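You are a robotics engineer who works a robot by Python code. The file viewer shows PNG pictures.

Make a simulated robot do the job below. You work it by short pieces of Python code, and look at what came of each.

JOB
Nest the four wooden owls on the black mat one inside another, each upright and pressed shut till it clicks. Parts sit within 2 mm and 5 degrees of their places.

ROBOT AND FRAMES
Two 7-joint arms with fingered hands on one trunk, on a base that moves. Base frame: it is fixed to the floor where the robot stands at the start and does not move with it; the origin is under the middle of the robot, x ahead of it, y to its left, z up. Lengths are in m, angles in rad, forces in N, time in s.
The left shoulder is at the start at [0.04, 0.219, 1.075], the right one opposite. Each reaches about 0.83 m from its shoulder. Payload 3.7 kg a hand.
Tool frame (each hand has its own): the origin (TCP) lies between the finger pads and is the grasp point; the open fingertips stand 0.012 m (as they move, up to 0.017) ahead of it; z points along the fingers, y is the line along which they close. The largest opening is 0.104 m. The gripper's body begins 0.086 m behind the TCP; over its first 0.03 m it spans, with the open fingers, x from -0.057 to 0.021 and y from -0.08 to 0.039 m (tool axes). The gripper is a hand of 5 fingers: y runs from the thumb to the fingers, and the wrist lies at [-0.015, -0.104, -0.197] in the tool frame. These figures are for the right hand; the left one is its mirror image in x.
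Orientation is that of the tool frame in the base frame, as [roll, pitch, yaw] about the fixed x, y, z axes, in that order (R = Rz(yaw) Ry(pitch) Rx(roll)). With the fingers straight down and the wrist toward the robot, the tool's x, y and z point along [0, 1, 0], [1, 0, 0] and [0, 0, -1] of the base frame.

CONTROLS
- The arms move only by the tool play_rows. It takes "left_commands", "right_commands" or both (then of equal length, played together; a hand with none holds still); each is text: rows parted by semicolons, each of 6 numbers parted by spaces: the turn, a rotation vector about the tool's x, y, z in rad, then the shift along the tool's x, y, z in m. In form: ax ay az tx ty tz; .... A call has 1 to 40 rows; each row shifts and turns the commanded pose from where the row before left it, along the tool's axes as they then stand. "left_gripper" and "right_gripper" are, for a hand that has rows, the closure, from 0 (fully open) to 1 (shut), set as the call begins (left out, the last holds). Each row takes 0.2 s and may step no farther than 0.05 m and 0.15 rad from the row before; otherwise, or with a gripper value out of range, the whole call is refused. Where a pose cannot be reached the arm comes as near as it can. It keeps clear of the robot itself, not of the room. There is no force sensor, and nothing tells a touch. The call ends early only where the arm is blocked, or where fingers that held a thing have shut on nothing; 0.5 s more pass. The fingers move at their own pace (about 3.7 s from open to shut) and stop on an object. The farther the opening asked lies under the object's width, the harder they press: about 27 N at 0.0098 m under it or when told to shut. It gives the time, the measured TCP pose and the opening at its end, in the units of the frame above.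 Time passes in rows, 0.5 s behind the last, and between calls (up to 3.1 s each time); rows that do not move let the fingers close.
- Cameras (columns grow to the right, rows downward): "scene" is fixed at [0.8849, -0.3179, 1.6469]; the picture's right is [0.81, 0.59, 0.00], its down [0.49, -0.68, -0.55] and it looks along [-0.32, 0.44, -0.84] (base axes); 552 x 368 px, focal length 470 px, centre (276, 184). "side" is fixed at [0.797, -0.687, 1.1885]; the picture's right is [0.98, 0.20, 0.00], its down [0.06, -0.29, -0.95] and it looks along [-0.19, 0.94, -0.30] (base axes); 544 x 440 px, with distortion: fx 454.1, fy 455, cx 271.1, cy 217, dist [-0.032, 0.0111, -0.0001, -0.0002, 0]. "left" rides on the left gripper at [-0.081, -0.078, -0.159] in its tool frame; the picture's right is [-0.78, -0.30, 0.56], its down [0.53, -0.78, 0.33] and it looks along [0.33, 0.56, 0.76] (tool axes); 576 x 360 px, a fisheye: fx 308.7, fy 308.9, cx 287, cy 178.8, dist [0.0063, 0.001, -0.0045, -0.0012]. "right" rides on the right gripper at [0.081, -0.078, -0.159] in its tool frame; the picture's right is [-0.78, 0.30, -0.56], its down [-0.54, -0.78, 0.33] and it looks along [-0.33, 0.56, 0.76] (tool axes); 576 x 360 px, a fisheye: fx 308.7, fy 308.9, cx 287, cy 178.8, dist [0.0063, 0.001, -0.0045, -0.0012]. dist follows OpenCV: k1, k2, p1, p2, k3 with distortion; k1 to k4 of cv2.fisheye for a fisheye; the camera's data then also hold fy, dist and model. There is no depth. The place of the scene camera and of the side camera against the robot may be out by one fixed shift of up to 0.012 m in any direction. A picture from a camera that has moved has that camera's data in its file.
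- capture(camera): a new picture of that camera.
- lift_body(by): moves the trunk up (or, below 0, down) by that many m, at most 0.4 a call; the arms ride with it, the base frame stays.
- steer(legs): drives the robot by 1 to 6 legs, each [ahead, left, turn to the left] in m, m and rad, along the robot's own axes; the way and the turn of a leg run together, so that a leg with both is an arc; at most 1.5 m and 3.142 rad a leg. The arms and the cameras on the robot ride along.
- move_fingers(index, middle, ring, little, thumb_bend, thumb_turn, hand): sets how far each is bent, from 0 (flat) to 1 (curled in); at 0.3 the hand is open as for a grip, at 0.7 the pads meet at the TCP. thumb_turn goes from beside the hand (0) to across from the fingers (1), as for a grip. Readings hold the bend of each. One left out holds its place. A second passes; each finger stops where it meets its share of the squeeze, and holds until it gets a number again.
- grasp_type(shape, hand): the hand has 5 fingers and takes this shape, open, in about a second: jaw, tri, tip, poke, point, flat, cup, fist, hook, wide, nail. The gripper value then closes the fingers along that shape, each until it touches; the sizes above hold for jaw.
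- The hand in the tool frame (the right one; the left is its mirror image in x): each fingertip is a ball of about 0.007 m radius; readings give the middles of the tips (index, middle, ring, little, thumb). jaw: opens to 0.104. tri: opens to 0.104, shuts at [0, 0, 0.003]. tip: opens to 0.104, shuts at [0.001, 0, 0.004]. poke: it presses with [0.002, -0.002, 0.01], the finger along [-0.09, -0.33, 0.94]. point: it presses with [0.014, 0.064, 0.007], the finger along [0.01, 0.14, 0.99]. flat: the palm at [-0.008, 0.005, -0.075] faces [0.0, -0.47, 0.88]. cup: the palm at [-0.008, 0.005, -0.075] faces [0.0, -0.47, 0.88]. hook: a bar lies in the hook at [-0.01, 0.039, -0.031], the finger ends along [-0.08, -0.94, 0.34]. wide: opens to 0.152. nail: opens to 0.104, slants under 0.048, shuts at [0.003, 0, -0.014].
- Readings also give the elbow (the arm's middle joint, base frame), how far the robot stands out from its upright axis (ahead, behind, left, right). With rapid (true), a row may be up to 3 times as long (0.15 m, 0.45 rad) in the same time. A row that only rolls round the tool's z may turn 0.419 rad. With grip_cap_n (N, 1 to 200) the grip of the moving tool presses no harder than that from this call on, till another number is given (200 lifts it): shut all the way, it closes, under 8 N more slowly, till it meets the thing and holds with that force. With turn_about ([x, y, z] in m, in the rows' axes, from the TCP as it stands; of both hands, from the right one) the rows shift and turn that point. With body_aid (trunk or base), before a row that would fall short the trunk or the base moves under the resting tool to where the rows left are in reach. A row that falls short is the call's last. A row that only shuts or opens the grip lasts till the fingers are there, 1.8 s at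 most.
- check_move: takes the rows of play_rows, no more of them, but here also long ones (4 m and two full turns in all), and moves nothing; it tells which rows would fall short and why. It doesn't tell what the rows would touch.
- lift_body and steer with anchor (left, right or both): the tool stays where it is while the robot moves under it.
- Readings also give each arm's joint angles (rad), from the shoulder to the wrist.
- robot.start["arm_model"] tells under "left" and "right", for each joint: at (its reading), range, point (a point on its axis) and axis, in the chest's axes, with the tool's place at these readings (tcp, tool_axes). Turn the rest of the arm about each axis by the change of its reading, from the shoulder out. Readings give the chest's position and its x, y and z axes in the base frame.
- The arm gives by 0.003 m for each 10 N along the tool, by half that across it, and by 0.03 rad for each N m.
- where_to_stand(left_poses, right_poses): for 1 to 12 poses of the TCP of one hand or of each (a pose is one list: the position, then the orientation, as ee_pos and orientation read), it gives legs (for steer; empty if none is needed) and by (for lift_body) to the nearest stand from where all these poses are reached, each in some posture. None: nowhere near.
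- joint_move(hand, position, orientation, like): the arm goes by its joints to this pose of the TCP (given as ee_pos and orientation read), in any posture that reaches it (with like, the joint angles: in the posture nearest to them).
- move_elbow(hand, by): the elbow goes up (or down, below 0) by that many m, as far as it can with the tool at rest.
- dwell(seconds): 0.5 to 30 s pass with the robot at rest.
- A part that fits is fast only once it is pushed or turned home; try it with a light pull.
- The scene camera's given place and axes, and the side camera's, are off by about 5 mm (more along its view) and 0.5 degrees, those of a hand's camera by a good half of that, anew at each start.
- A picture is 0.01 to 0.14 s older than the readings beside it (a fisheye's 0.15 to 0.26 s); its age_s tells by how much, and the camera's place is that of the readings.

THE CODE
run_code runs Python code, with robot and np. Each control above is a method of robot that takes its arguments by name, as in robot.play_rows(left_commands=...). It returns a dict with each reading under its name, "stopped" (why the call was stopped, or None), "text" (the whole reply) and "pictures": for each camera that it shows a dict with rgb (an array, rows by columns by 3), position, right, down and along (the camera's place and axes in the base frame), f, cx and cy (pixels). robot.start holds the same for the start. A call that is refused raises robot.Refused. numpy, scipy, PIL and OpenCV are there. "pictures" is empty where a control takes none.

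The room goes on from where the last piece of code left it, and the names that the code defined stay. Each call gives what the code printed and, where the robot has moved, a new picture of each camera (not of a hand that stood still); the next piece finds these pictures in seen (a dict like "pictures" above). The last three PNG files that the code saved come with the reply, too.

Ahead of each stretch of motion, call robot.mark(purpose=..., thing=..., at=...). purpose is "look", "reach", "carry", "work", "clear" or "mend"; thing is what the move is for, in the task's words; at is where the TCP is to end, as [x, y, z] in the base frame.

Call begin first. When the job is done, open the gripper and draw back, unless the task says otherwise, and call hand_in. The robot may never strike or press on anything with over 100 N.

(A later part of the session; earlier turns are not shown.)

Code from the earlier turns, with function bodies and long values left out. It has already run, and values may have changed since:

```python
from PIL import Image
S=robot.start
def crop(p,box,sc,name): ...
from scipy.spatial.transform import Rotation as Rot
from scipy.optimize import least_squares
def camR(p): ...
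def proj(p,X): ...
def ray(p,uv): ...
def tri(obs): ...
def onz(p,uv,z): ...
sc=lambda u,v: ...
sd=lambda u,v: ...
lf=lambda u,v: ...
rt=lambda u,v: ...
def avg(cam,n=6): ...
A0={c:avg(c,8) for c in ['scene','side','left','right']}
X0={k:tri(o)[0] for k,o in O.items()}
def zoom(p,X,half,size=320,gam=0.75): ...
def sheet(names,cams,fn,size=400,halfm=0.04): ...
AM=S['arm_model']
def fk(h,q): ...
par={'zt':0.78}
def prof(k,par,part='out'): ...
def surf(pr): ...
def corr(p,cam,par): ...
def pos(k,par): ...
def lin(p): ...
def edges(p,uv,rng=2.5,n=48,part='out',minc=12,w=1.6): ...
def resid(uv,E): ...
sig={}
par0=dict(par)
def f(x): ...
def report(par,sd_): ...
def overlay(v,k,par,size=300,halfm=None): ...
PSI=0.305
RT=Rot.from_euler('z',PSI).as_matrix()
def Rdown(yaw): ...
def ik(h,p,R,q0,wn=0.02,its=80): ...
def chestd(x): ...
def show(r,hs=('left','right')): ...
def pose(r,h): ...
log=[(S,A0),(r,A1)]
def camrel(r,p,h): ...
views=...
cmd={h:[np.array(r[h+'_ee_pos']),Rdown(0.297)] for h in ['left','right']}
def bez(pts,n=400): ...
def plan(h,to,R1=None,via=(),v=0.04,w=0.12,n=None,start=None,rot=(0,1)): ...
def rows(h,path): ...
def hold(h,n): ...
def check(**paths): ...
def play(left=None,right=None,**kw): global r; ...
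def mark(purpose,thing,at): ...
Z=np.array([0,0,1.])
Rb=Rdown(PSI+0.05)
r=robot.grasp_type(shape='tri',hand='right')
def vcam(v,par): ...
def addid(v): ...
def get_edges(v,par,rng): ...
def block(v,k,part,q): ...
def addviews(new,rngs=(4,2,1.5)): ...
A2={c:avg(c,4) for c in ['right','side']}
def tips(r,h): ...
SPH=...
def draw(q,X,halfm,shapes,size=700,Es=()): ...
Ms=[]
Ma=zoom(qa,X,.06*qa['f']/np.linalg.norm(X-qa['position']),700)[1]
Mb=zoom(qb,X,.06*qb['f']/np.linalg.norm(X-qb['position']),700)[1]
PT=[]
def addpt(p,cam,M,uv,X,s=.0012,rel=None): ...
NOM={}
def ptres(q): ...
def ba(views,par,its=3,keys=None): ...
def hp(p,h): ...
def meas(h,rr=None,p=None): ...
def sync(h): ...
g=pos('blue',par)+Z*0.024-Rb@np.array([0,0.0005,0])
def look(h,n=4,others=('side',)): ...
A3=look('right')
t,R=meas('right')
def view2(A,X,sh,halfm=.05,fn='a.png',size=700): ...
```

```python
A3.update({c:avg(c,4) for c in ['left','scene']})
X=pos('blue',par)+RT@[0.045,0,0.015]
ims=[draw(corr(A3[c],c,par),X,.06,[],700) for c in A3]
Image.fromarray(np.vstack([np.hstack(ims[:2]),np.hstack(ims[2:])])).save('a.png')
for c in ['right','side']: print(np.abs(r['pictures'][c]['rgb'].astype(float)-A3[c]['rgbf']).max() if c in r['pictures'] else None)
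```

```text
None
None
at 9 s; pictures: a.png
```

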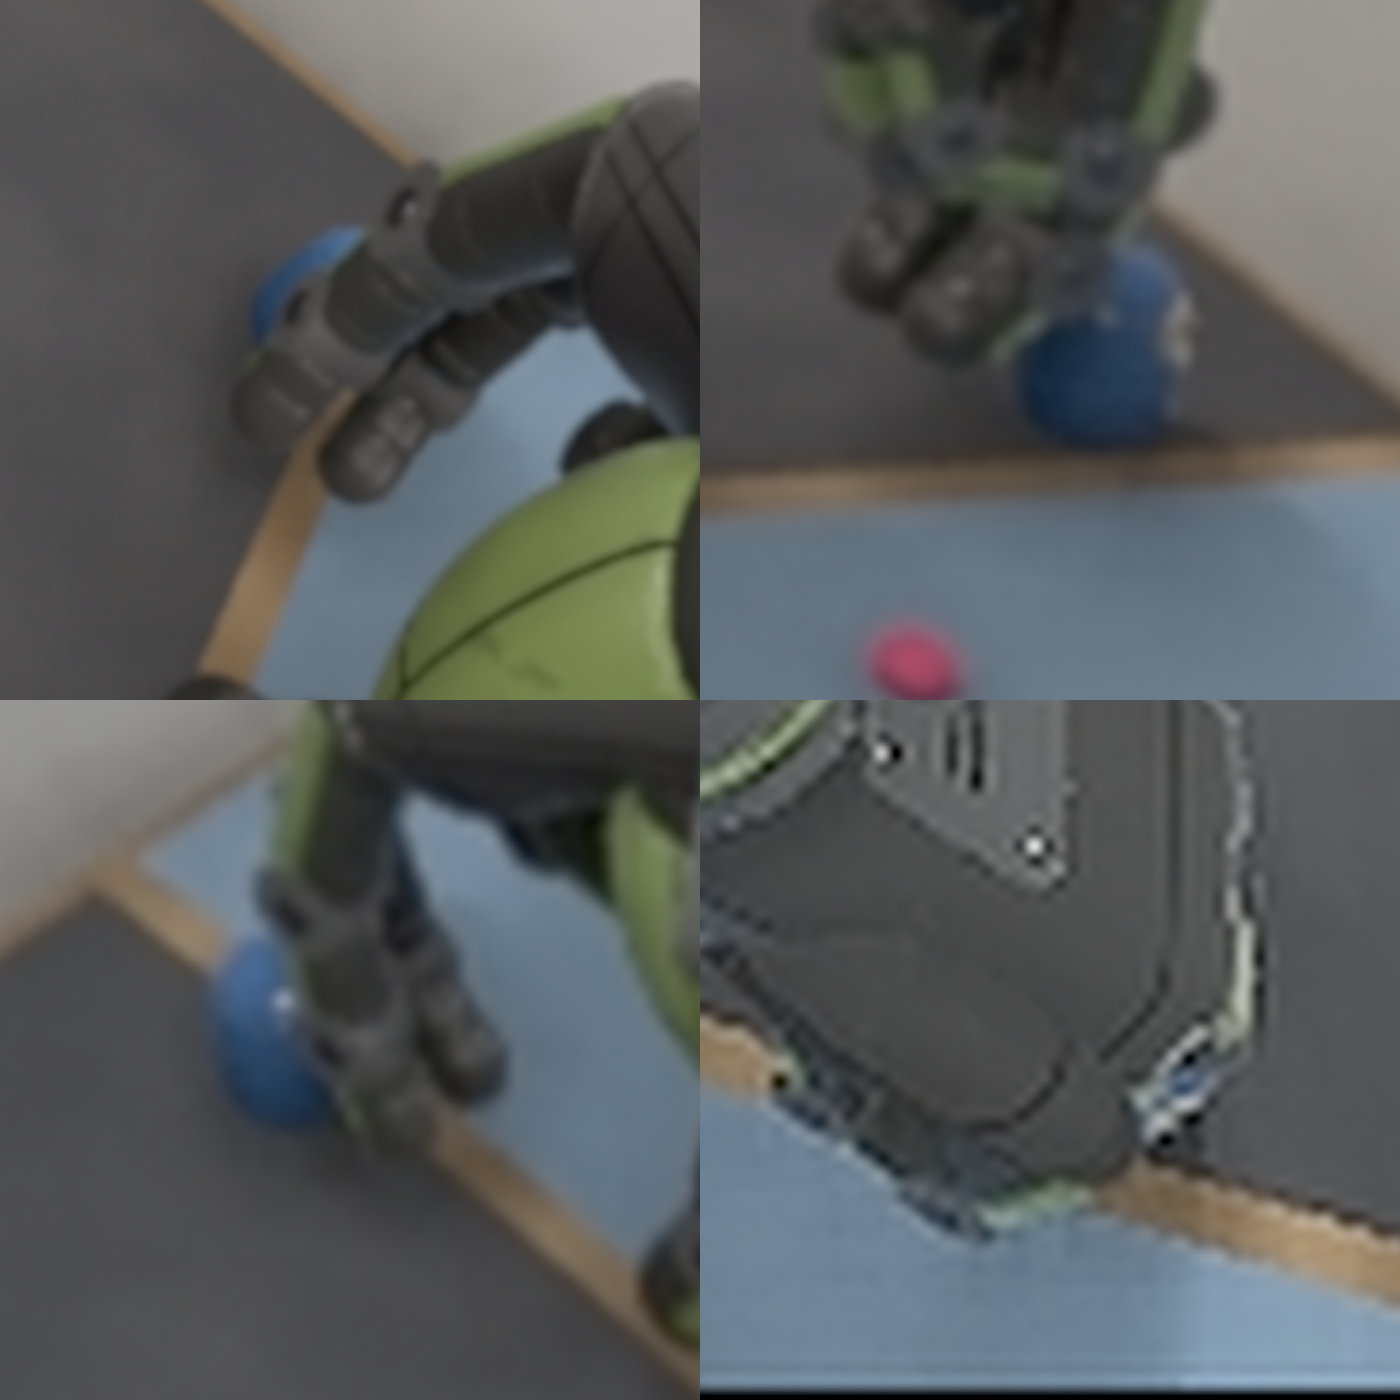

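```python
def xf(Sx,x): return Sx@Rot.from_rotvec([x[3],x[4],0]).as_matrix().T+x[:3]
def colmask(p,k):
    im=lin(p); R_,G_,B_=im[...,0],im[...,1],im[...,2]
    return {'blue':(B_>1.45*R_+3),'yellow':(R_>1.9*B_+5)&(G_>1.6*B_),'green':(G_>1.3*R_+2)&(G_>1.12*B_),'red':(R_>1.7*G_),'wood':(R_>1.25*B_+2)&(R_>G_*1.05)}[k]
def fitpose(Sx,x0,A,col,prior=(.02,.02,.02,.1,.1),rngs=(4,2.5,1.5,1.2),excl=None,s=None,n=72,verbose=True,qs=None):
    x=np.array(x0,float); qs=qs or {c:corr(A[c],c,par) for c in A}; s=s or {}
    for rng in rngs:
        Es={}
        for c in A:
            E=edges(A[c],proj(qs[c],xf(Sx,x)),rng,n=n)
            if len(E) and col:
                m=colmask(A[c],col) if isinstance(col,str) else np.any([colmask(A[c],k) for k in col],0); u=np.round(E[:,:2]-E[:,2:4]*1.8).astype(int); E=E[m[u[:,1],u[:,0]]]
            if len(E) and excl and c in excl: E=E[~excl[c][np.round(E[:,1]).astype(int),np.round(E[:,0]).astype(int)]]
            Es[c]=E
        def f(x): return np.concatenate([(resid(proj(qs[c],xf(Sx,x)),Es[c])-par[c+'.b'])/s.get(c,.5) for c in A if len(Es[c])]+[(x-np.array(x0))/np.array(prior)])
        def rho(z):
            o=np.array([np.log1p(z),1/(1+z),-1/(1+z)**2]); o[0,-5:]=z[-5:]; o[1,-5:]=1; o[2,-5:]=0; return o
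        so=least_squares(f,x,loss=rho,x_scale=[.001]*3+[.03]*2,diff_step=None); x=so.x
    if verbose: print('fit',x,'sd',np.sqrt(np.diag(np.linalg.inv(so.jac.T@so.jac))),{c:(len(Es[c]),round(float(np.median(np.abs(resid(proj(qs[c],xf(Sx,x)),Es[c])))),2)) for c in A if len(Es[c])})
    return x,Es
def showfit(A,X,shapes,Es={},halfm=.04,fn='a.png',size=600,qs=None):
    Image.fromarray(np.hstack([draw(qs[c] if qs else corr(A[c],c,par),X,halfm,shapes,size,[Es[c]] if c in Es else []) for c in A])).save(fn)
Sb=surf(prof('blue',par))
B={c:A3[c] for c in ['right','side','left']}
x0=np.r_[pos('blue',par)+RT@[0.053,0.002,0],0,0]
xb,Es=fitpose(Sb,x0,B,'blue',prior=(.02,.02,.0005,.1,.1),rngs=(3,2,1.2,1))
print(RT.T@xb[:3],RT.T@pos('blue',par))
showfit(B,xb[:3]+Z*.015,[xf(Sb,xb)],Es)
q=corr(A3['right'],'right',par)
print([RT.T@onz(q,uv,par['zt']) for uv in [(138,0),(230,73),(312,137)]])
q=corr(A0['scene'],'scene',par)
print([RT.T@onz(q,uv,par['zt']) for uv in [(527,200),(519,350)]])
crop(A2['right'],(60,0,400,240),4,'b.png')
crop(A3['side'],(400,140,544,360),6,'c.png')
```

```text
fit [1.0463 0.0938 0.7815 0.1318 0.0848] sd [0.0004 0.0003 0.0002 0.0259 0.0437] {'right': (21, 0.41), 'side': (46, 0.33), 'left': (48, 0.13)}
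[ 1.0261 -0.2248  0.7815] [ 0.9701 -0.23    0.782 ]
[array([ 1.0791, -0.0345,  0.782 ]), array([ 1.0748, -0.1413,  0.782 ]), array([ 1.0769, -0.2313,  0.782 ])]
[array([1.0854, 0.1045, 0.782 ]), array([ 1.0835, -0.2239,  0.782 ])]
at 9 s; pictures: a.png, b.png, c.png
```

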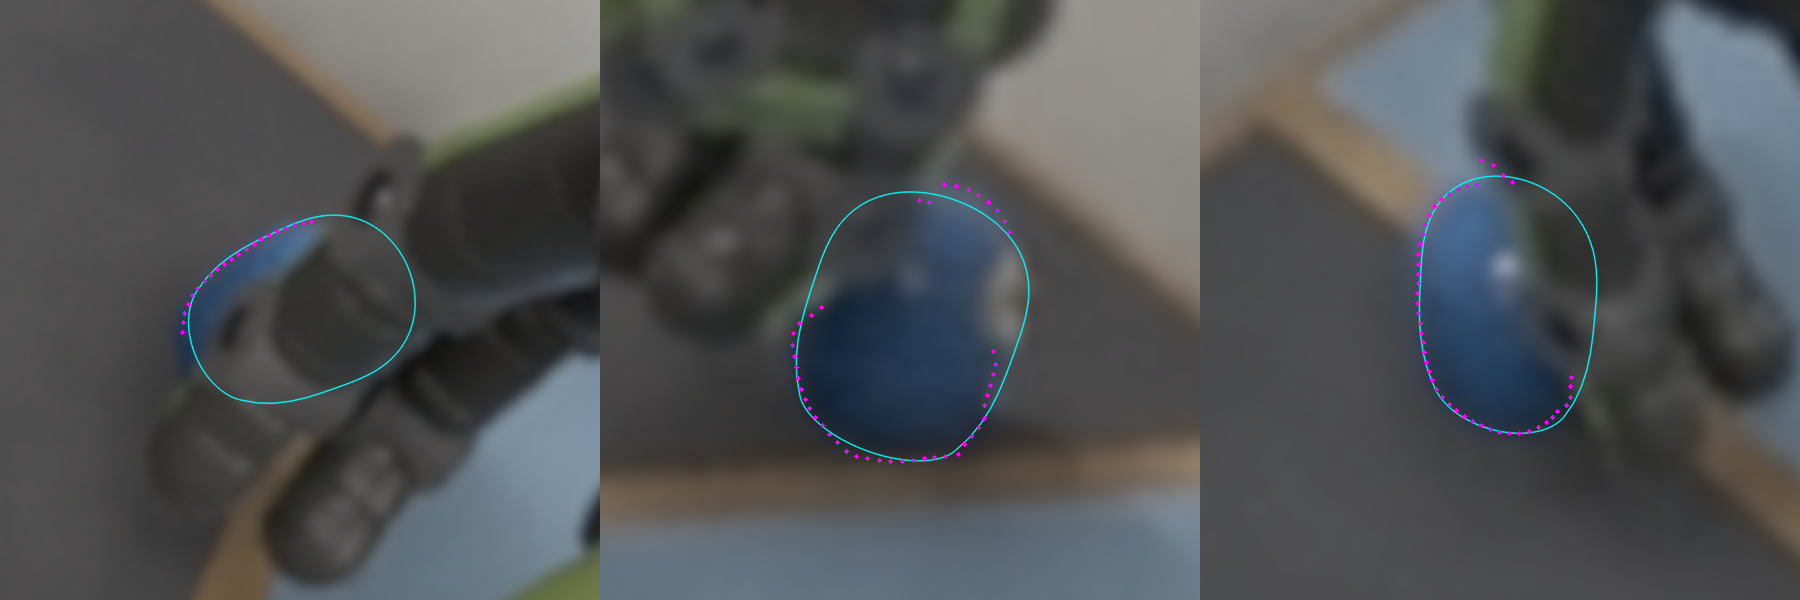

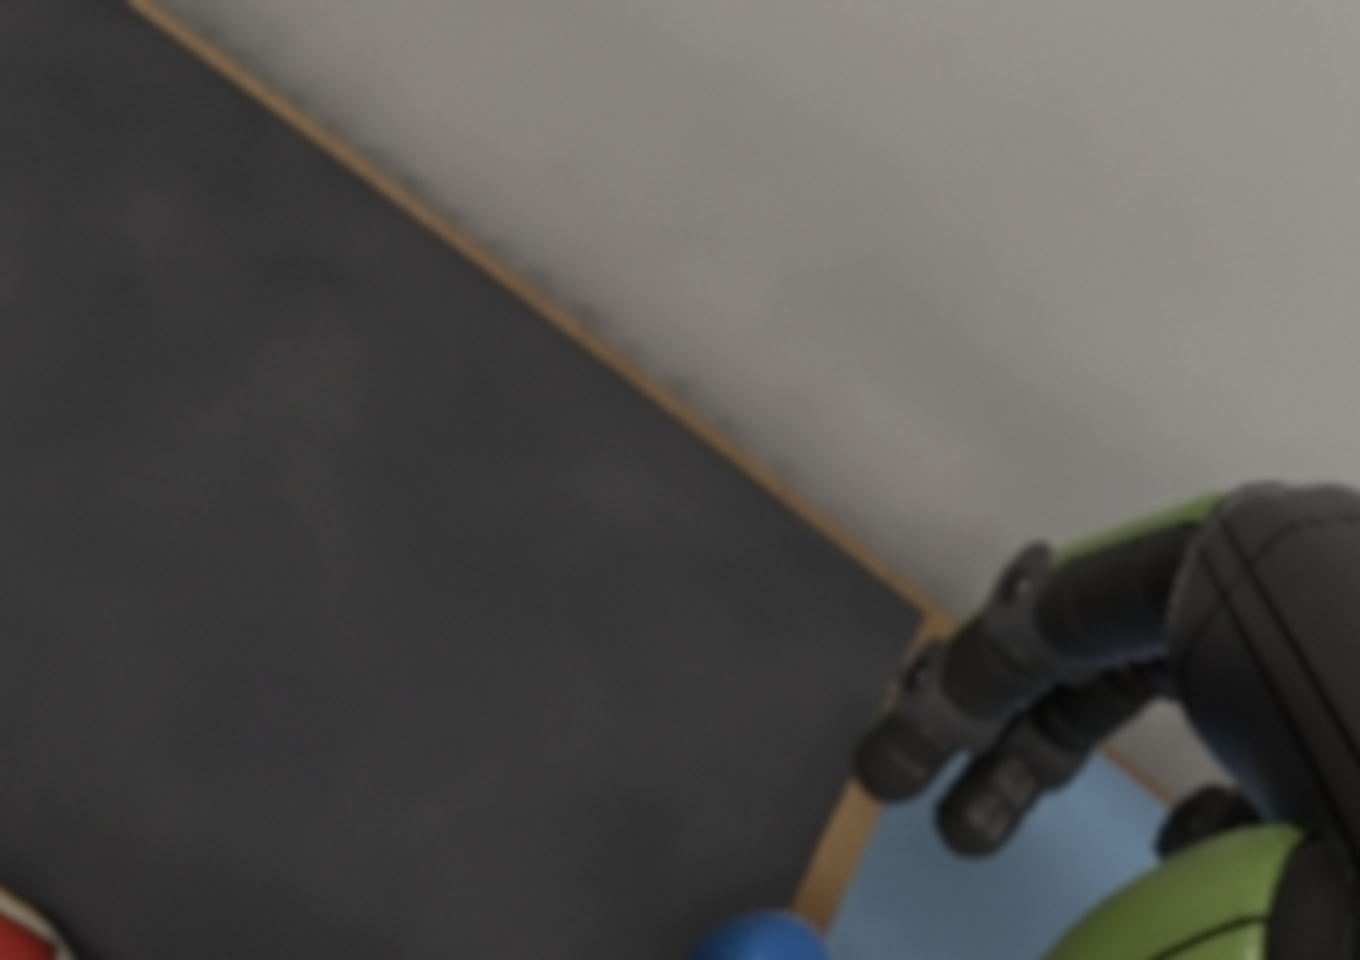

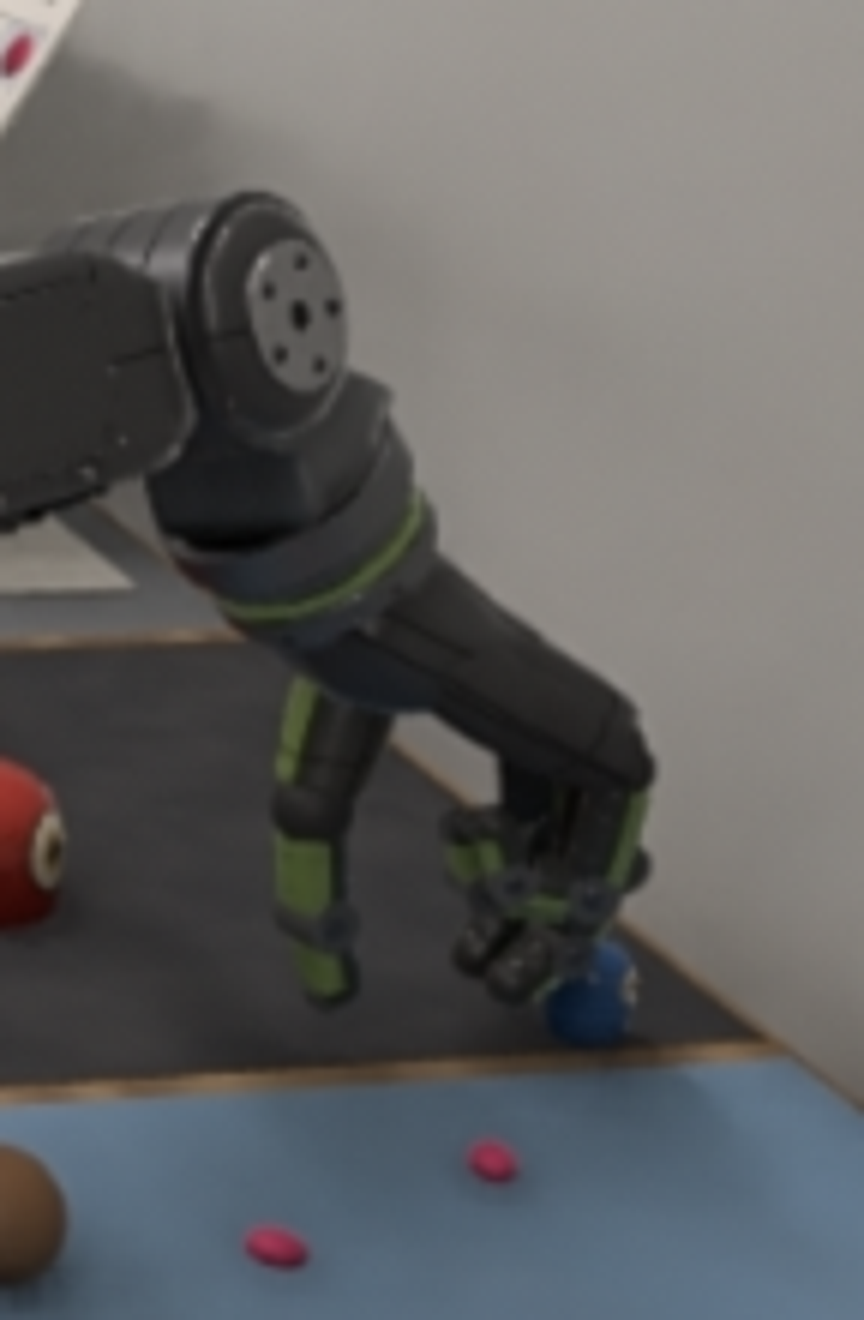

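```python
q=corr(A0['side'],'side',par)
fl=[RT.T@onz(q,uv,0) for uv in [(30,236),(100,234.3),(148,232.5)]]; print(fl)
def onl(q,uv,l):
    d=RT.T@ray(q,uv); o=RT.T@q['position']; return o+d*(l-o[1])/d[1]
print([onl(q,uv,fl[1][1]) for uv in [(297,20),(297,100)]])
crop(A0['side'],(250,0,350,160),6,'a.png')
q=corr(A0['right'],'right',par)
fl=[RT.T@onz(q,uv,0) for uv in [(325,355),(326.5,320)]]; print(fl)
print([onl(q,uv,fl[0][1]-.012) for uv in [(510,93),(570,58)]])
q=corr(A3['side'],'side',par); t,R=meas('right')
for uv in [(508,284),(508.5,267)]:
    d=R.T@ray(q,uv); o=R.T@(q['position']-t)
    print([o+d*(x-o[0])/d[0] for x in (.015,0,-.015,-.045)])
```

```text
[array([-0.9345,  2.537 ,  0.    ]), array([-0.4068,  2.5216,  0.    ]), array([-0.0429,  2.5257,  0.    ])]
[array([1.1042, 2.5216, 1.5429]), array([1.1136, 2.5216, 0.9945])]
[array([ 0.1524, -1.2535,  0.    ]), array([ 0.3332, -1.254 ,  0.    ])]
[array([ 1.0859, -1.2655,  1.0735]), array([ 1.0967, -1.2655,  1.3665])]
[array([ 0.015 ,  0.0832, -0.0196]), array([ 0.    ,  0.0709, -0.0279]), array([-0.015 ,  0.0585, -0.0361]), array([-0.045 ,  0.0339, -0.0526])]
[array([ 0.015 ,  0.0781, -0.053 ]), array([ 0.    ,  0.0659, -0.0605]), array([-0.015 ,  0.0537, -0.0679]), array([-0.045 ,  0.0292, -0.0829])]
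at 9 s; pictures: a.png
```

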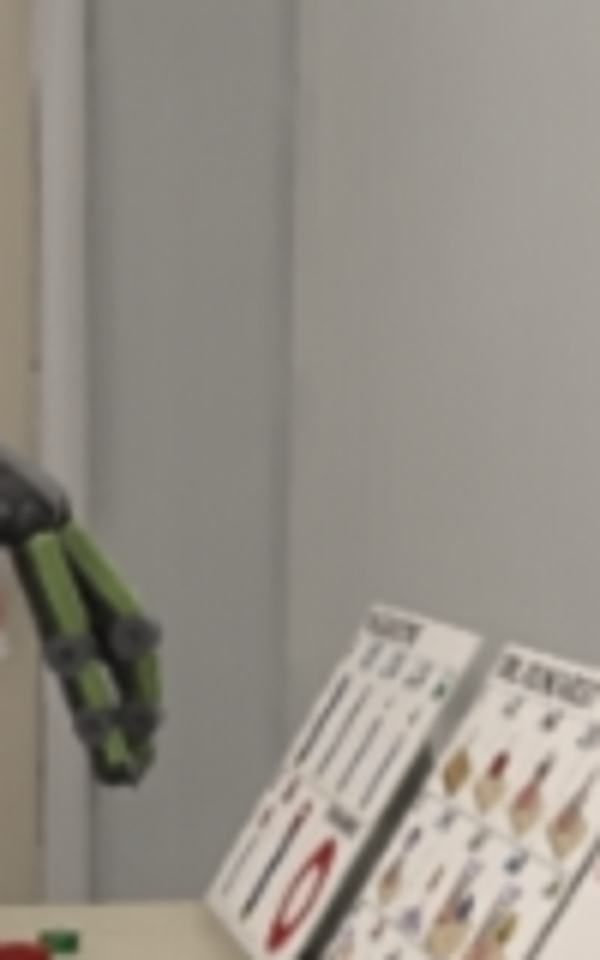

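```python
up=cmd['right'][0]+Z*.032
mark('mend','smallest (blue) owl',up+RT@[.042,0,0])
play(right=plan('right',up,n=3))
r=robot.steer(legs=[[0.042,0,0]]); show(r)
A4=look('right',others=('side','left'))
t,R=meas('right'); print(RT.T@t)
xb,Es=fitpose(Sb,np.r_[xb[:2],par['zt'],0,0],A4,'blue',prior=(.02,.02,.001,.02,.02),rngs=(4,2,1.2,1))
print(RT.T@xb[:3],R.T@(xb[:3]-t))
showfit(A4,xb[:3]+Z*.025,[xf(Sb,xb)]+[a+SPH*.007 for a in tips(r,'right')[[0,1,4]]],Es,halfm=.05)
```

```text
t 9.6 stopped None base [0.2761, -0.0083, 0.298] chest [0.2784, -0.0057, 1.0802]
right [0.9944, 0.0723, 0.8379] [-3.14, -0.005, 1.929] w 0.0347 tri 
  bend [0.56, 0.56, 0.95, 0.96, 0.58, 1.0] 
  tips [[0.0089, 0.0251, 0.0035], [-0.0086, 0.0247, 0.0045], [-0.0257, -0.0067, -0.0549], [-0.0368, -0.0076, -0.0618], [-0.0001, -0.0253, 0.0029]] 
  q [1.367, 0.29, -1.251, 0.881, -2.21, 1.073, -2.581] elbow [0.6897, -0.1874, 1.0234]
  err mm [ 0.5  0.5 -0.1] rot [0.0041 0.0032 0.0032]
t 11.1 stopped None base [0.315, 0.0039, 0.297] chest [0.3203, 0.0071, 1.0795]
left [0.7564, 0.4183, 1.0762] [-3.138, 0.001, 1.866] w 0.1035 jaw 
  bend [0.3, 0.3, 0.3, 0.3, 0.3, 0.97] 
  tips [[-0.0052, 0.0582, 0.0034], [0.0109, 0.0591, 0.0042], [0.0294, 0.0599, -0.0002], [0.0434, 0.0564, -0.0188], [0.0005, -0.0601, 0.0022]] 
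  q [1.466, 0.749, -0.716, 1.646, 1.047, -1.857, 0.586] elbow [0.462, 0.4934, 1.0719]
right [1.0354, 0.0842, 0.8384] [-3.14, -0.005, 1.929] w 0.0347 tri 
  bend [0.56, 0.56, 0.95, 0.96, 0.58, 1.0] 
  tips [[0.0089, 0.0251, 0.0035], [-0.0086, 0.0247, 0.0045], [-0.0257, -0.0067, -0.0549], [-0.0368, -0.0076, -0.0618], [-0.0001, -0.0253, 0.0029]] 
  q [1.368, 0.29, -1.25, 0.881, -2.21, 1.075, -2.581] elbow [0.729, -0.1747, 1.0248]
[ 1.0124 -0.2299  0.8394]
fit [ 1.0457  0.0917  0.7825 -0.0137  0.0211] sd [0.0002 0.0002 0.0002 0.0118 0.0107] {'right': (72, 0.14), 'side': (64, 0.25), 'left': (72, 0.43)}
[ 1.025  -0.2265  0.7825] [0.0024 0.0128 0.0569]
at 11 s; pictures: scene, right, left, side, a.png
```

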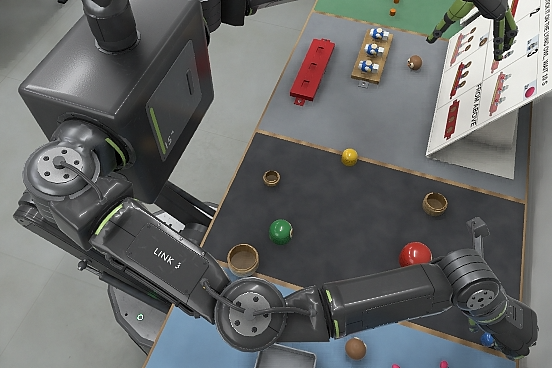

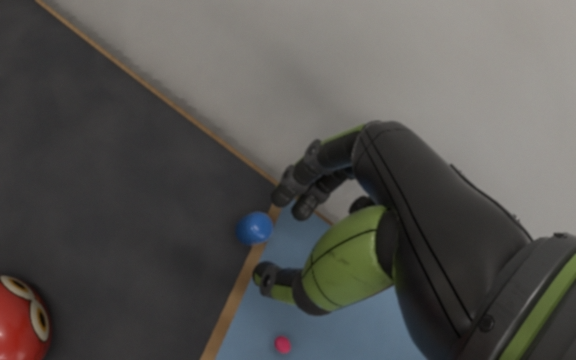

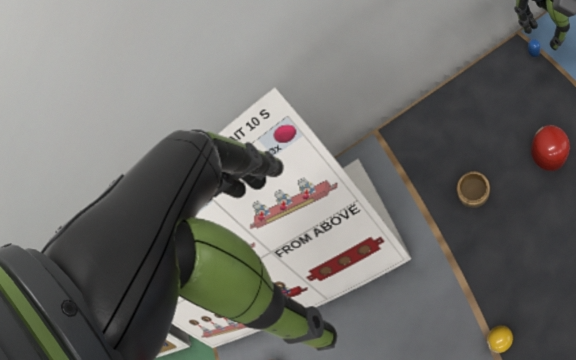

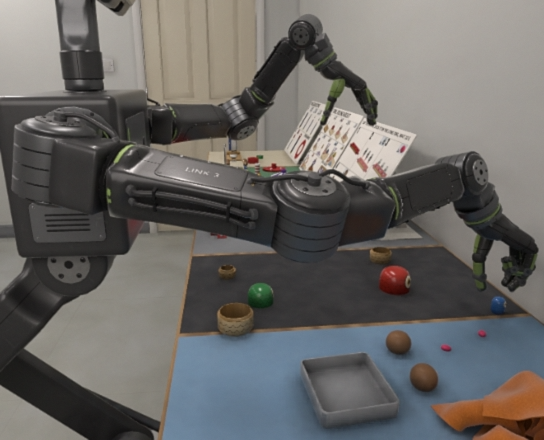

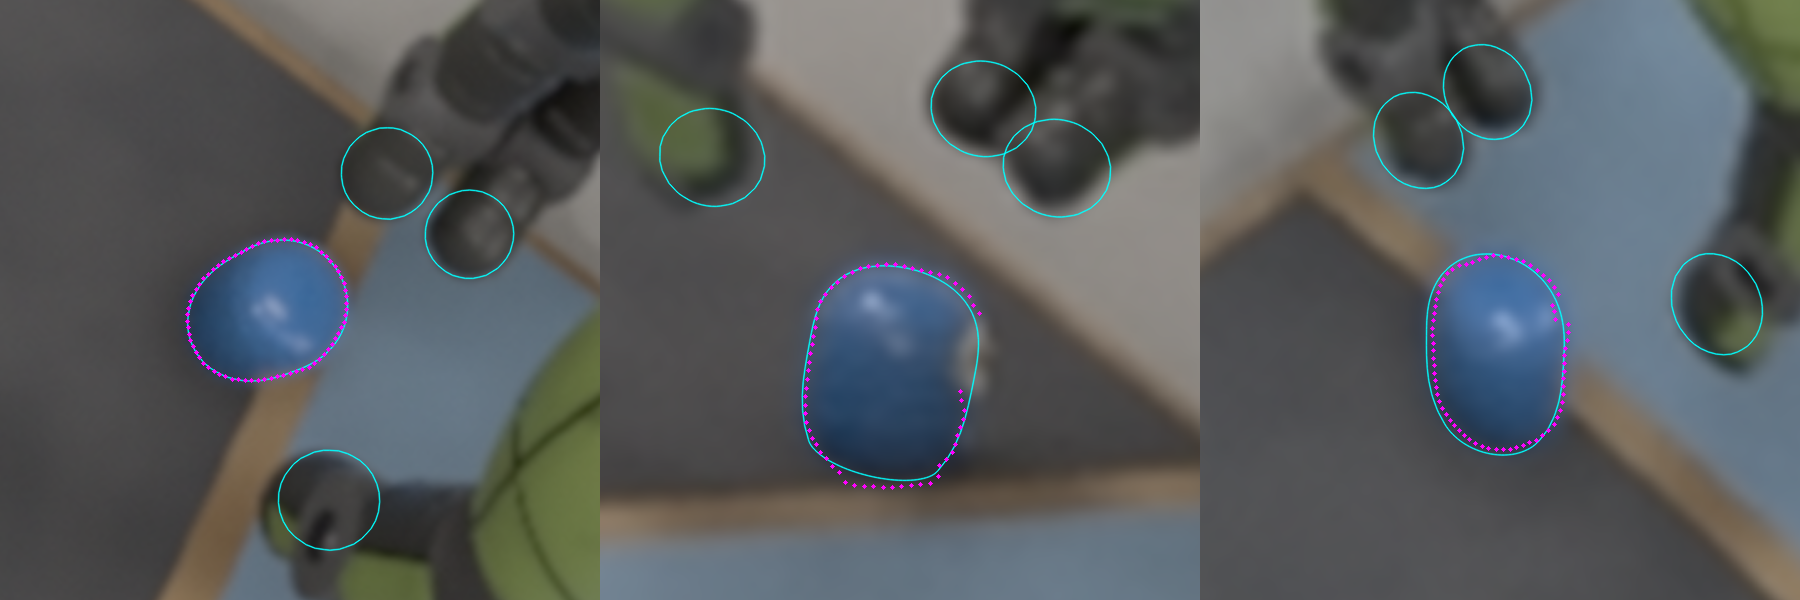

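```python
sync('right'); sync('left')
g=np.r_[xb[:2],par['zt']+0.0235]-Rb@np.array([0,0.0005,0])
path=plan('right',g,Rb,via=[g+Z*.033,g+Z*.03],n=6)
ck=robot.check_move(right_commands=rows('right',path))['text']; print(ck)
if ck.startswith('every row'):
    mark('reach','smallest (blue) owl',g)
    play(right=path)
    A5=look('right',others=('side','left'))
    t,R=meas('right')
    xb,Es=fitpose(Sb,np.r_[xb[:2],par['zt'],0,0],A5,'blue',prior=(.02,.02,.001,.02,.02),rngs=(4,2,1.2,1),s={'left':1.5})
    print(R.T@(xb[:3]-t))
    showfit(A5,xb[:3]+Z*.02,[xf(Sb,xb)]+[a+SPH*.007 for a in tips(r,'right')[[0,1,4]]],Es,halfm=.045)
```

```text
every row is in reach
right fingertips at the last pose, as now bent (base frame): [[1.066, 0.108, 0.801], [1.072, 0.091, 0.801], [1.048, 0.065, 0.86], [1.05, 0.054, 0.866], [1.022, 0.082, 0.802]]
t 12.7 stopped None base [0.3149, 0.0039, 0.297] chest [0.3193, 0.0073, 1.0795]
right [1.0465, 0.0908, 0.8055] [-3.14, -0.005, 1.929] w 0.0347 tri 
  bend [0.56, 0.56, 0.95, 0.96, 0.58, 1.0] 
  tips [[0.0089, 0.0251, 0.0035], [-0.0086, 0.0247, 0.0045], [-0.0257, -0.0067, -0.0549], [-0.0368, -0.0076, -0.0618], [-0.0001, -0.0253, 0.0029]] 
  q [1.339, 0.213, -1.262, 0.717, -2.203, 0.976, -2.642] elbow [0.7237, -0.1506, 1.0128]
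  err mm [ 1.3 -0.7  0. ] rot [0.0041 0.0032 0.0032]
fit [ 1.0465  0.093   0.7817 -0.0151  0.0193] sd [0.0002 0.0002 0.0002 0.0118 0.0113] {'right': (70, 0.24), 'side': (64, 0.28), 'left': (72, 0.52)}
[0.0003 0.0009 0.0247]
at 13 s; pictures: scene, right, side, a.png
```

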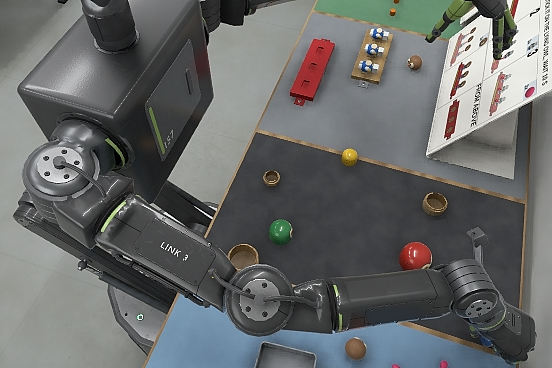

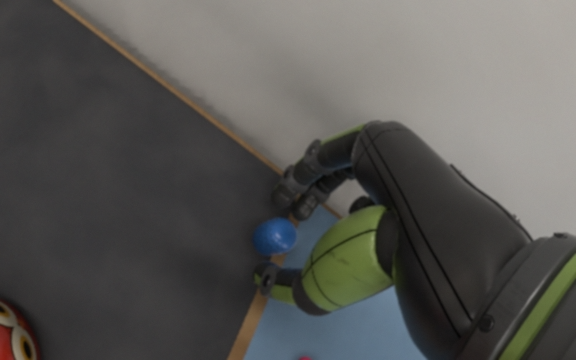

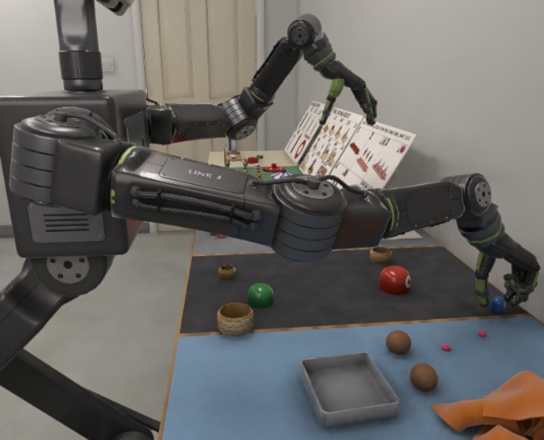

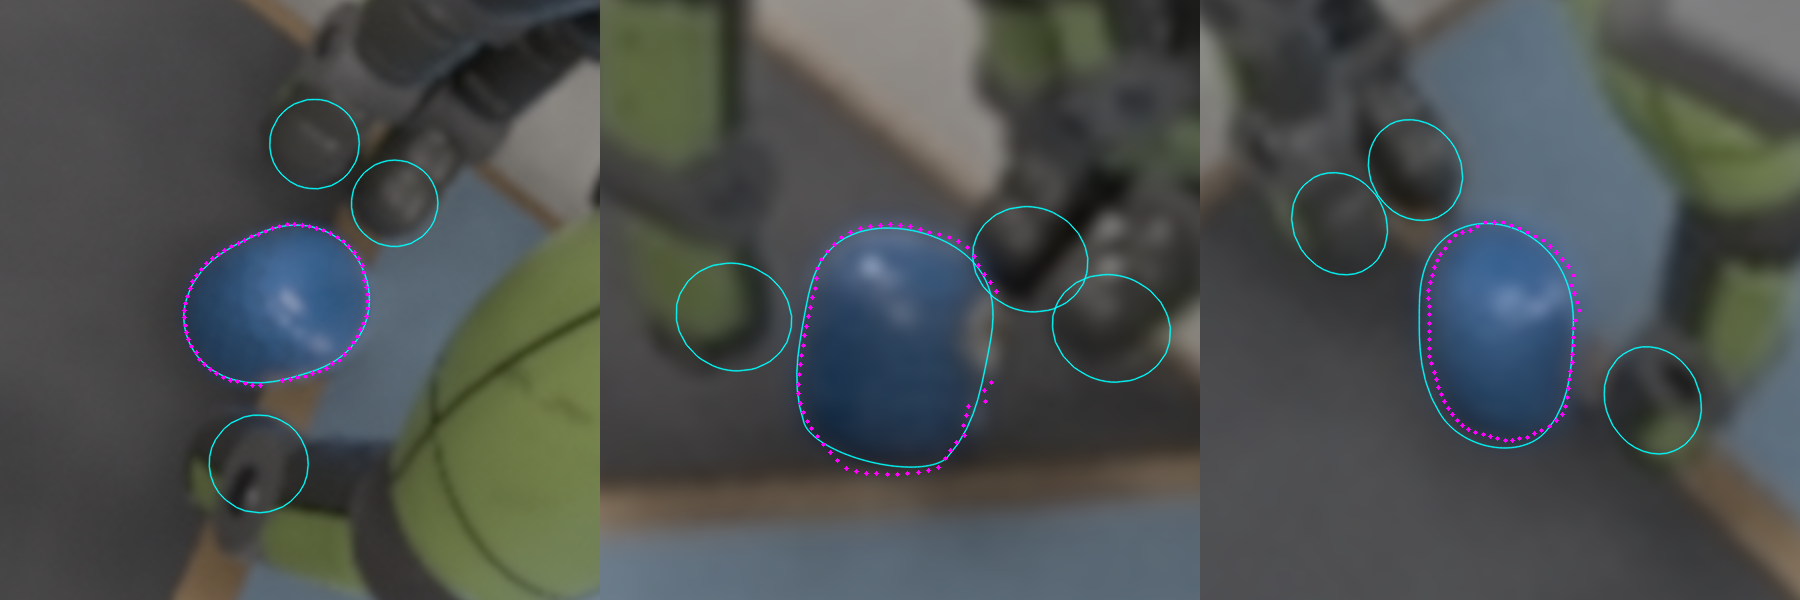

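```python
play(right=hold('right',1),right_gripper=1.0,grip_cap_n=8)
A6=look('right',others=('side','left'))
t,R=meas('right')
xb2,Es=fitpose(Sb,xb,A6,'blue',prior=(.01,.01,.001,.2,.2),rngs=(3,2,1.2,1),s={'left':1.5})
print(R.T@(xb2[:3]-t))
showfit(A6,xb[:3]+Z*.02,[xf(Sb,xb2)]+[a+SPH*.007 for a in tips(r,'right')[[0,1,4]]],Es,halfm=.04)
```

```text
t 14.2 stopped None base [0.3149, 0.0039, 0.297] chest [0.3193, 0.0073, 1.0795]
right [1.0467, 0.0905, 0.805] [-3.14, -0.003, 1.929] w 0.0154 tri 
  bend [0.64, 0.64, 0.98, 0.99, 0.65, 1.0] 
  tips [[0.0086, 0.0144, 0.0037], [-0.0089, 0.016, 0.0038], [-0.0257, -0.0074, -0.0593], [-0.0359, -0.0089, -0.065], [-0.0005, -0.0141, 0.003]] 
  q [1.339, 0.211, -1.262, 0.716, -2.203, 0.974, -2.642] elbow [0.7266, -0.1487, 1.0114]
  err mm [ 1.5 -1.  -0.5] rot [0.0023 0.0025 0.0032]
fit [ 1.0468  0.0926  0.7819 -0.0161  0.0198] sd [0.0002 0.0002 0.0002 0.0171 0.0195] {'right': (51, 0.23), 'side': (56, 0.27), 'left': (69, 0.63)}
[0.0002 0.0009 0.024 ]
at 14 s; pictures: scene, right, side, a.png
```

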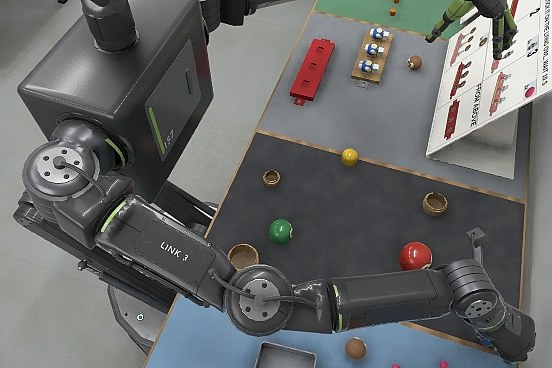

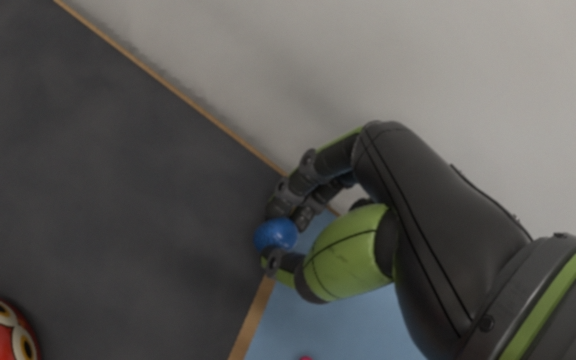

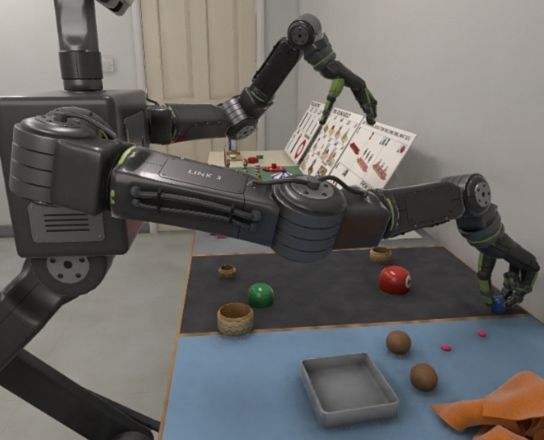

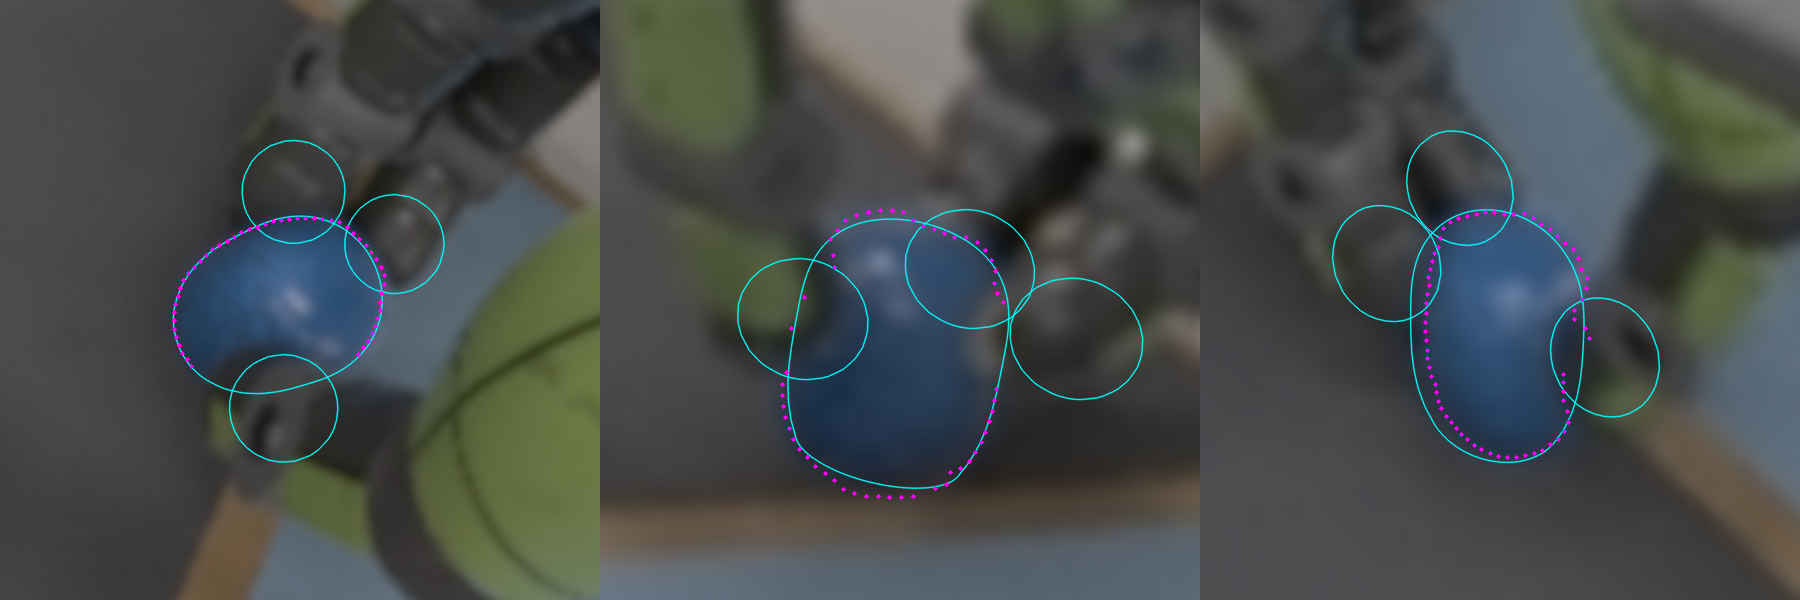

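```python
TB={k:RT.T@pos(k,par) for k in X0}
print(RT.T@np.array(r['chest position']))
for d0,l0 in [(0.225,-0.09),(0.225,-0.07)]:
  print(d0,l0)
  for h,k,yaws in [('right','cS',[45,60,75]),('left','yellow',[-10,-30,-50]),('left','cS',[-30,-50,-70]),('left','cM',[-10,-25]),('left','green',[-25,-50]),('left','cL',[-30,-45,-60]),('left','red',[-20,-40])]:
    for y in yaws:
        p=TB[k]+[-d0,-l0,0.025-1.079]; R=Rdown(np.radians(y))
        q,e,pts=ik(h,p,R,AM[h]['at']); rg=np.array(AM[h]['range'])
        print(h,k,y,'err %.4f'%e,np.round(q,2),'marg %.2f'%np.minimum(q-rg[:,0],rg[:,1]-q).min(),'chest %.3f'%chestd(np.linspace(pts[3],pts[5],10)).min(),'cam %.3f'%chestd(p+R@NOM[h]['position']),'ws %.3f'%np.linalg.norm(pts[5]-pts[1]))
```

```text
[ 0.3068 -0.0889  1.0795]
0.225 -0.09
right cS 45 err 0.0000 [ 1.52  0.3  -1.81  2.2  -2.4   1.17 -1.81] marg 0.31 chest 0.154 cam 0.105 ws 0.312
right cS 60 err 0.0000 [ 1.51  0.37 -1.79  2.16 -2.29  0.98 -2.17] marg 0.35 chest 0.178 cam 0.109 ws 0.322
right cS 75 err 0.0000 [ 1.56  0.39 -1.84  2.1  -2.06  0.77 -2.55] marg 0.42 chest 0.205 cam 0.119 ws 0.340
left yellow -10 err 0.0000 [ 0.94  0.89 -1.08  2.08  0.73 -1.33  0.91] marg 0.44 chest 0.263 cam 0.273 ws 0.345
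left yellow -30 err 0.0000 [ 0.89  0.93 -0.98  2.01  0.96 -1.15  0.44] marg 0.51 chest 0.284 cam 0.257 ws 0.362
left yellow -50 err 0.0000 [ 0.88  0.92 -0.92  1.89  1.26 -1.11 -0.08] marg 0.63 chest 0.305 cam 0.257 ws 0.391
left cS -30 err 0.0000 [ 0.95  0.74 -1.29  2.48  0.59 -1.5   1.05] marg 0.03 chest 0.135 cam 0.110 ws 0.237
left cS -50 err 0.0000 [ 0.89  0.82 -1.18  2.42  0.82 -1.27  0.6 ] marg 0.09 chest 0.163 cam 0.106 ws 0.254
left cS -70 err 0.0000 [ 0.89  0.84 -1.11  2.31  1.12 -1.16  0.11] marg 0.20 chest 0.197 cam 0.115 ws 0.283
left cM -10 err 0.0000 [ 1.18  0.32 -1.06  1.08  0.77 -1.13  0.5 ] marg 0.72 chest 0.273 cam 0.470 ws 0.544
left cM -25 err 0.0000 [ 1.18  0.33 -1.    1.02  0.95 -1.07  0.12] marg 0.73 chest 0.274 cam 0.456 ws 0.552
left green -25 err 0.0000 [ 1.17  0.31 -1.46  2.08  0.61 -1.53  1.24] marg 0.44 chest 0.189 cam 0.172 ws 0.345
left green -50 err 0.0000 [ 1.11  0.41 -1.35  2.04  0.8  -1.27  0.7 ] marg 0.47 chest 0.213 cam 0.165 ws 0.353
left cL -30 err 0.0000 [ 1.23  0.04 -1.56  1.98  0.62 -1.57  1.35] marg 0.44 chest 0.146 cam 0.125 ws 0.369
left cL -45 err 0.0000 [ 1.19  0.11 -1.51  1.99  0.67 -1.4   1.05] marg 0.51 chest 0.165 cam 0.116 ws 0.367
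left cL -60 err 0.0000 [ 1.16  0.16 -1.46  1.96  0.8  -1.26  0.72] marg 0.55 chest 0.189 cam 0.120 ws 0.374
left red -20 err 0.0000 [ 1.24  0.06 -1.15  0.94  0.78 -1.09  0.49] marg 0.46 chest 0.246 cam 0.442 ws 0.562
left red -40 err 0.0000 [ 1.23  0.06 -1.07  0.83  1.03 -1.03 -0.05] marg 0.46 chest 0.246 cam 0.432 ws 0.574
0.225 -0.07
right cS 45 err 0.0000 [ 1.49  0.38 -1.8   2.25 -2.41  1.18 -1.86] marg 0.26 chest 0.154 cam 0.105 ws 0.300
right cS 60 err 0.0000 [ 1.48  0.44 -1.77  2.21 -2.29  0.98 -2.21] marg 0.31 chest 0.178 cam 0.109 ws 0.311
right cS 75 err 0.0000 [ 1.55  0.46 -1.82  2.14 -2.06  0.78 -2.59] marg 0.38 chest 0.205 cam 0.119 ws 0.329
left yellow -10 err 0.0000 [ 0.97  0.83 -1.12  2.07  0.7  -1.36  0.95] marg 0.44 chest 0.257 cam 0.273 ws 0.346
left yellow -30 err 0.0000 [ 0.92  0.88 -1.02  2.01  0.92 -1.17  0.49] marg 0.50 chest 0.277 cam 0.256 ws 0.362
left yellow -50 err 0.0000 [ 0.91  0.88 -0.96  1.89  1.22 -1.11 -0.02] marg 0.62 chest 0.298 cam 0.254 ws 0.389
left cS -30 err 0.0000 [ 0.99  0.66 -1.35  2.45  0.58 -1.54  1.1 ] marg 0.06 chest 0.135 cam 0.110 ws 0.245
left cS -50 err 0.0000 [ 0.94  0.75 -1.23  2.4   0.79 -1.3   0.65] marg 0.11 chest 0.162 cam 0.106 ws 0.260
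left cS -70 err 0.0000 [ 0.93  0.77 -1.16  2.3   1.08 -1.17  0.17] marg 0.22 chest 0.194 cam 0.115 ws 0.287
left cM -10 err 0.0000 [ 1.19  0.28 -1.08  1.06  0.76 -1.13  0.53] marg 0.68 chest 0.268 cam 0.470 ws 0.547
left cM -25 err 0.0000 [ 1.19  0.29 -1.02  1.    0.94 -1.07  0.15] marg 0.69 chest 0.269 cam 0.456 ws 0.555
left green -25 err 0.0000 [ 1.19  0.24 -1.48  2.03  0.62 -1.54  1.26] marg 0.47 chest 0.189 cam 0.172 ws 0.357
left green -50 err 0.0000 [ 1.13  0.34 -1.38  2.    0.78 -1.28  0.73] marg 0.51 chest 0.215 cam 0.165 ws 0.363
left cL -30 err 0.0000 [ 1.23 -0.03 -1.57  1.91  0.62 -1.56  1.36] marg 0.38 chest 0.146 cam 0.131 ws 0.385
left cL -45 err 0.0000 [ 1.2   0.05 -1.52  1.92  0.67 -1.4   1.06] marg 0.45 chest 0.165 cam 0.118 ws 0.382
left cL -60 err 0.0000 [ 1.17  0.1  -1.47  1.9   0.79 -1.25  0.73] marg 0.50 chest 0.189 cam 0.120 ws 0.388
left red -20 err 0.0000 [ 1.25  0.   -1.16  0.88  0.77 -1.08  0.5 ] marg 0.41 chest 0.241 cam 0.442 ws 0.569
left red -40 err 0.0000 [ 1.25  0.   -1.07  0.77  1.02 -1.02 -0.04] marg 0.40 chest 0.241 cam 0.432 ws 0.580
at 14 s; pictures: none, as the robot has not moved
```

```python
ob=np.array([0.0002,0.0009,0.0243])   # owl's foot in the tool frame
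Rs=Rdown(PSI+np.radians(55))
hov=pos('cS',par)+Z*0.040-Rs@ob
mark('carry','smallest (blue) owl',hov-Z*.033)
play(right=plan('right',cmd['right'][0]+Z*.06+RT@[-.02,0,0],via=[cmd['right'][0]+Z*.045],n=4))
r=robot.steer(legs=[[-0.087,0,0]]); show(r,['right'])
sync('right'); sync('left')
path=plan('right',hov,Rs,via=[cmd['right'][0]+RT@[-.1,0,.03],hov+Z*.08],v=.045)
ck=robot.check_move(right_commands=rows('right',path))['text']; print(ck,len(path))
if ck.startswith('every row') and r['right_width']>0.01:
    play(right=path)
    A7=look('right',others=('side','left','scene'))
    t,R=meas('right')
    showfit({c:A7[c] for c in ['right','side','scene']},t-Z*.03,[Sb+t+R@ob,surf(prof('cS',par))+pos('cS',par),surf(prof('cS',par,'in'))+pos('cS',par)],halfm=.05)
```

```text
t 15.5 stopped None base [0.3149, 0.0039, 0.297] chest [0.3192, 0.0071, 1.0795]
right [1.0268, 0.0832, 0.8637] [3.141, -0.003, 1.929] w 0.0154 tri 
  bend [0.64, 0.64, 1.0, 1.0, 0.65, 1.0] 
  tips [[0.0086, 0.0144, 0.0037], [-0.0087, 0.0151, 0.0037], [-0.0246, -0.0054, -0.065], [-0.0369, -0.0056, -0.0705], [-0.0005, -0.0141, 0.003]] 
  q [1.405, 0.321, -1.262, 0.956, -2.194, 1.127, -2.546] elbow [0.7314, -0.1825, 1.0355]
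  err mm [ 0.6 -2.3 -1.8] rot [0.003  0.0005 0.0032]
t 17.1 stopped None base [0.2299, -0.0192, 0.298] chest [0.2376, -0.0177, 1.078]
right [0.9448, 0.0605, 0.8637] [3.14, 0.002, 1.928] w 0.0154 tri 
  bend [0.64, 0.64, 1.0, 1.0, 0.65, 1.0] 
  tips [[0.0086, 0.0144, 0.0037], [-0.0087, 0.0151, 0.0037], [-0.0246, -0.0054, -0.065], [-0.0369, -0.0056, -0.0705], [-0.0005, -0.0141, 0.003]] 
  q [1.407, 0.319, -1.264, 0.956, -2.196, 1.131, -2.546] elbow [0.653, -0.2036, 1.0381]
every row is in reach
right fingertips at the last pose, as now bent (base frame): [[0.53, 0.16, 0.842], [0.547, 0.154, 0.842], [0.556, 0.13, 0.911], [0.568, 0.126, 0.917], [0.53, 0.129, 0.843]] 15
t 20.5 stopped None base [0.23, -0.0191, 0.298] chest [0.2376, -0.0189, 1.0779]
right [0.5341, 0.1426, 0.8447] [-3.141, -0.002, 2.829] w 0.0151 tri 
  bend [0.64, 0.64, 1.0, 1.0, 0.65, 1.0] 
  tips [[0.0086, 0.0144, 0.0037], [-0.0087, 0.0151, 0.0037], [-0.0259, -0.0037, -0.0645], [-0.0369, -0.0056, -0.0705], [-0.0005, -0.0141, 0.003]] 
  q [1.264, 0.358, -1.422, 2.206, -2.265, 1.333, -2.29] elbow [0.6408, -0.222, 0.9906]
  err mm [-0.1  0.1 -1.6] rot [ 0.      0.0021 -0.0067]
at 21 s; pictures: scene, right, left, side, a.png
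```

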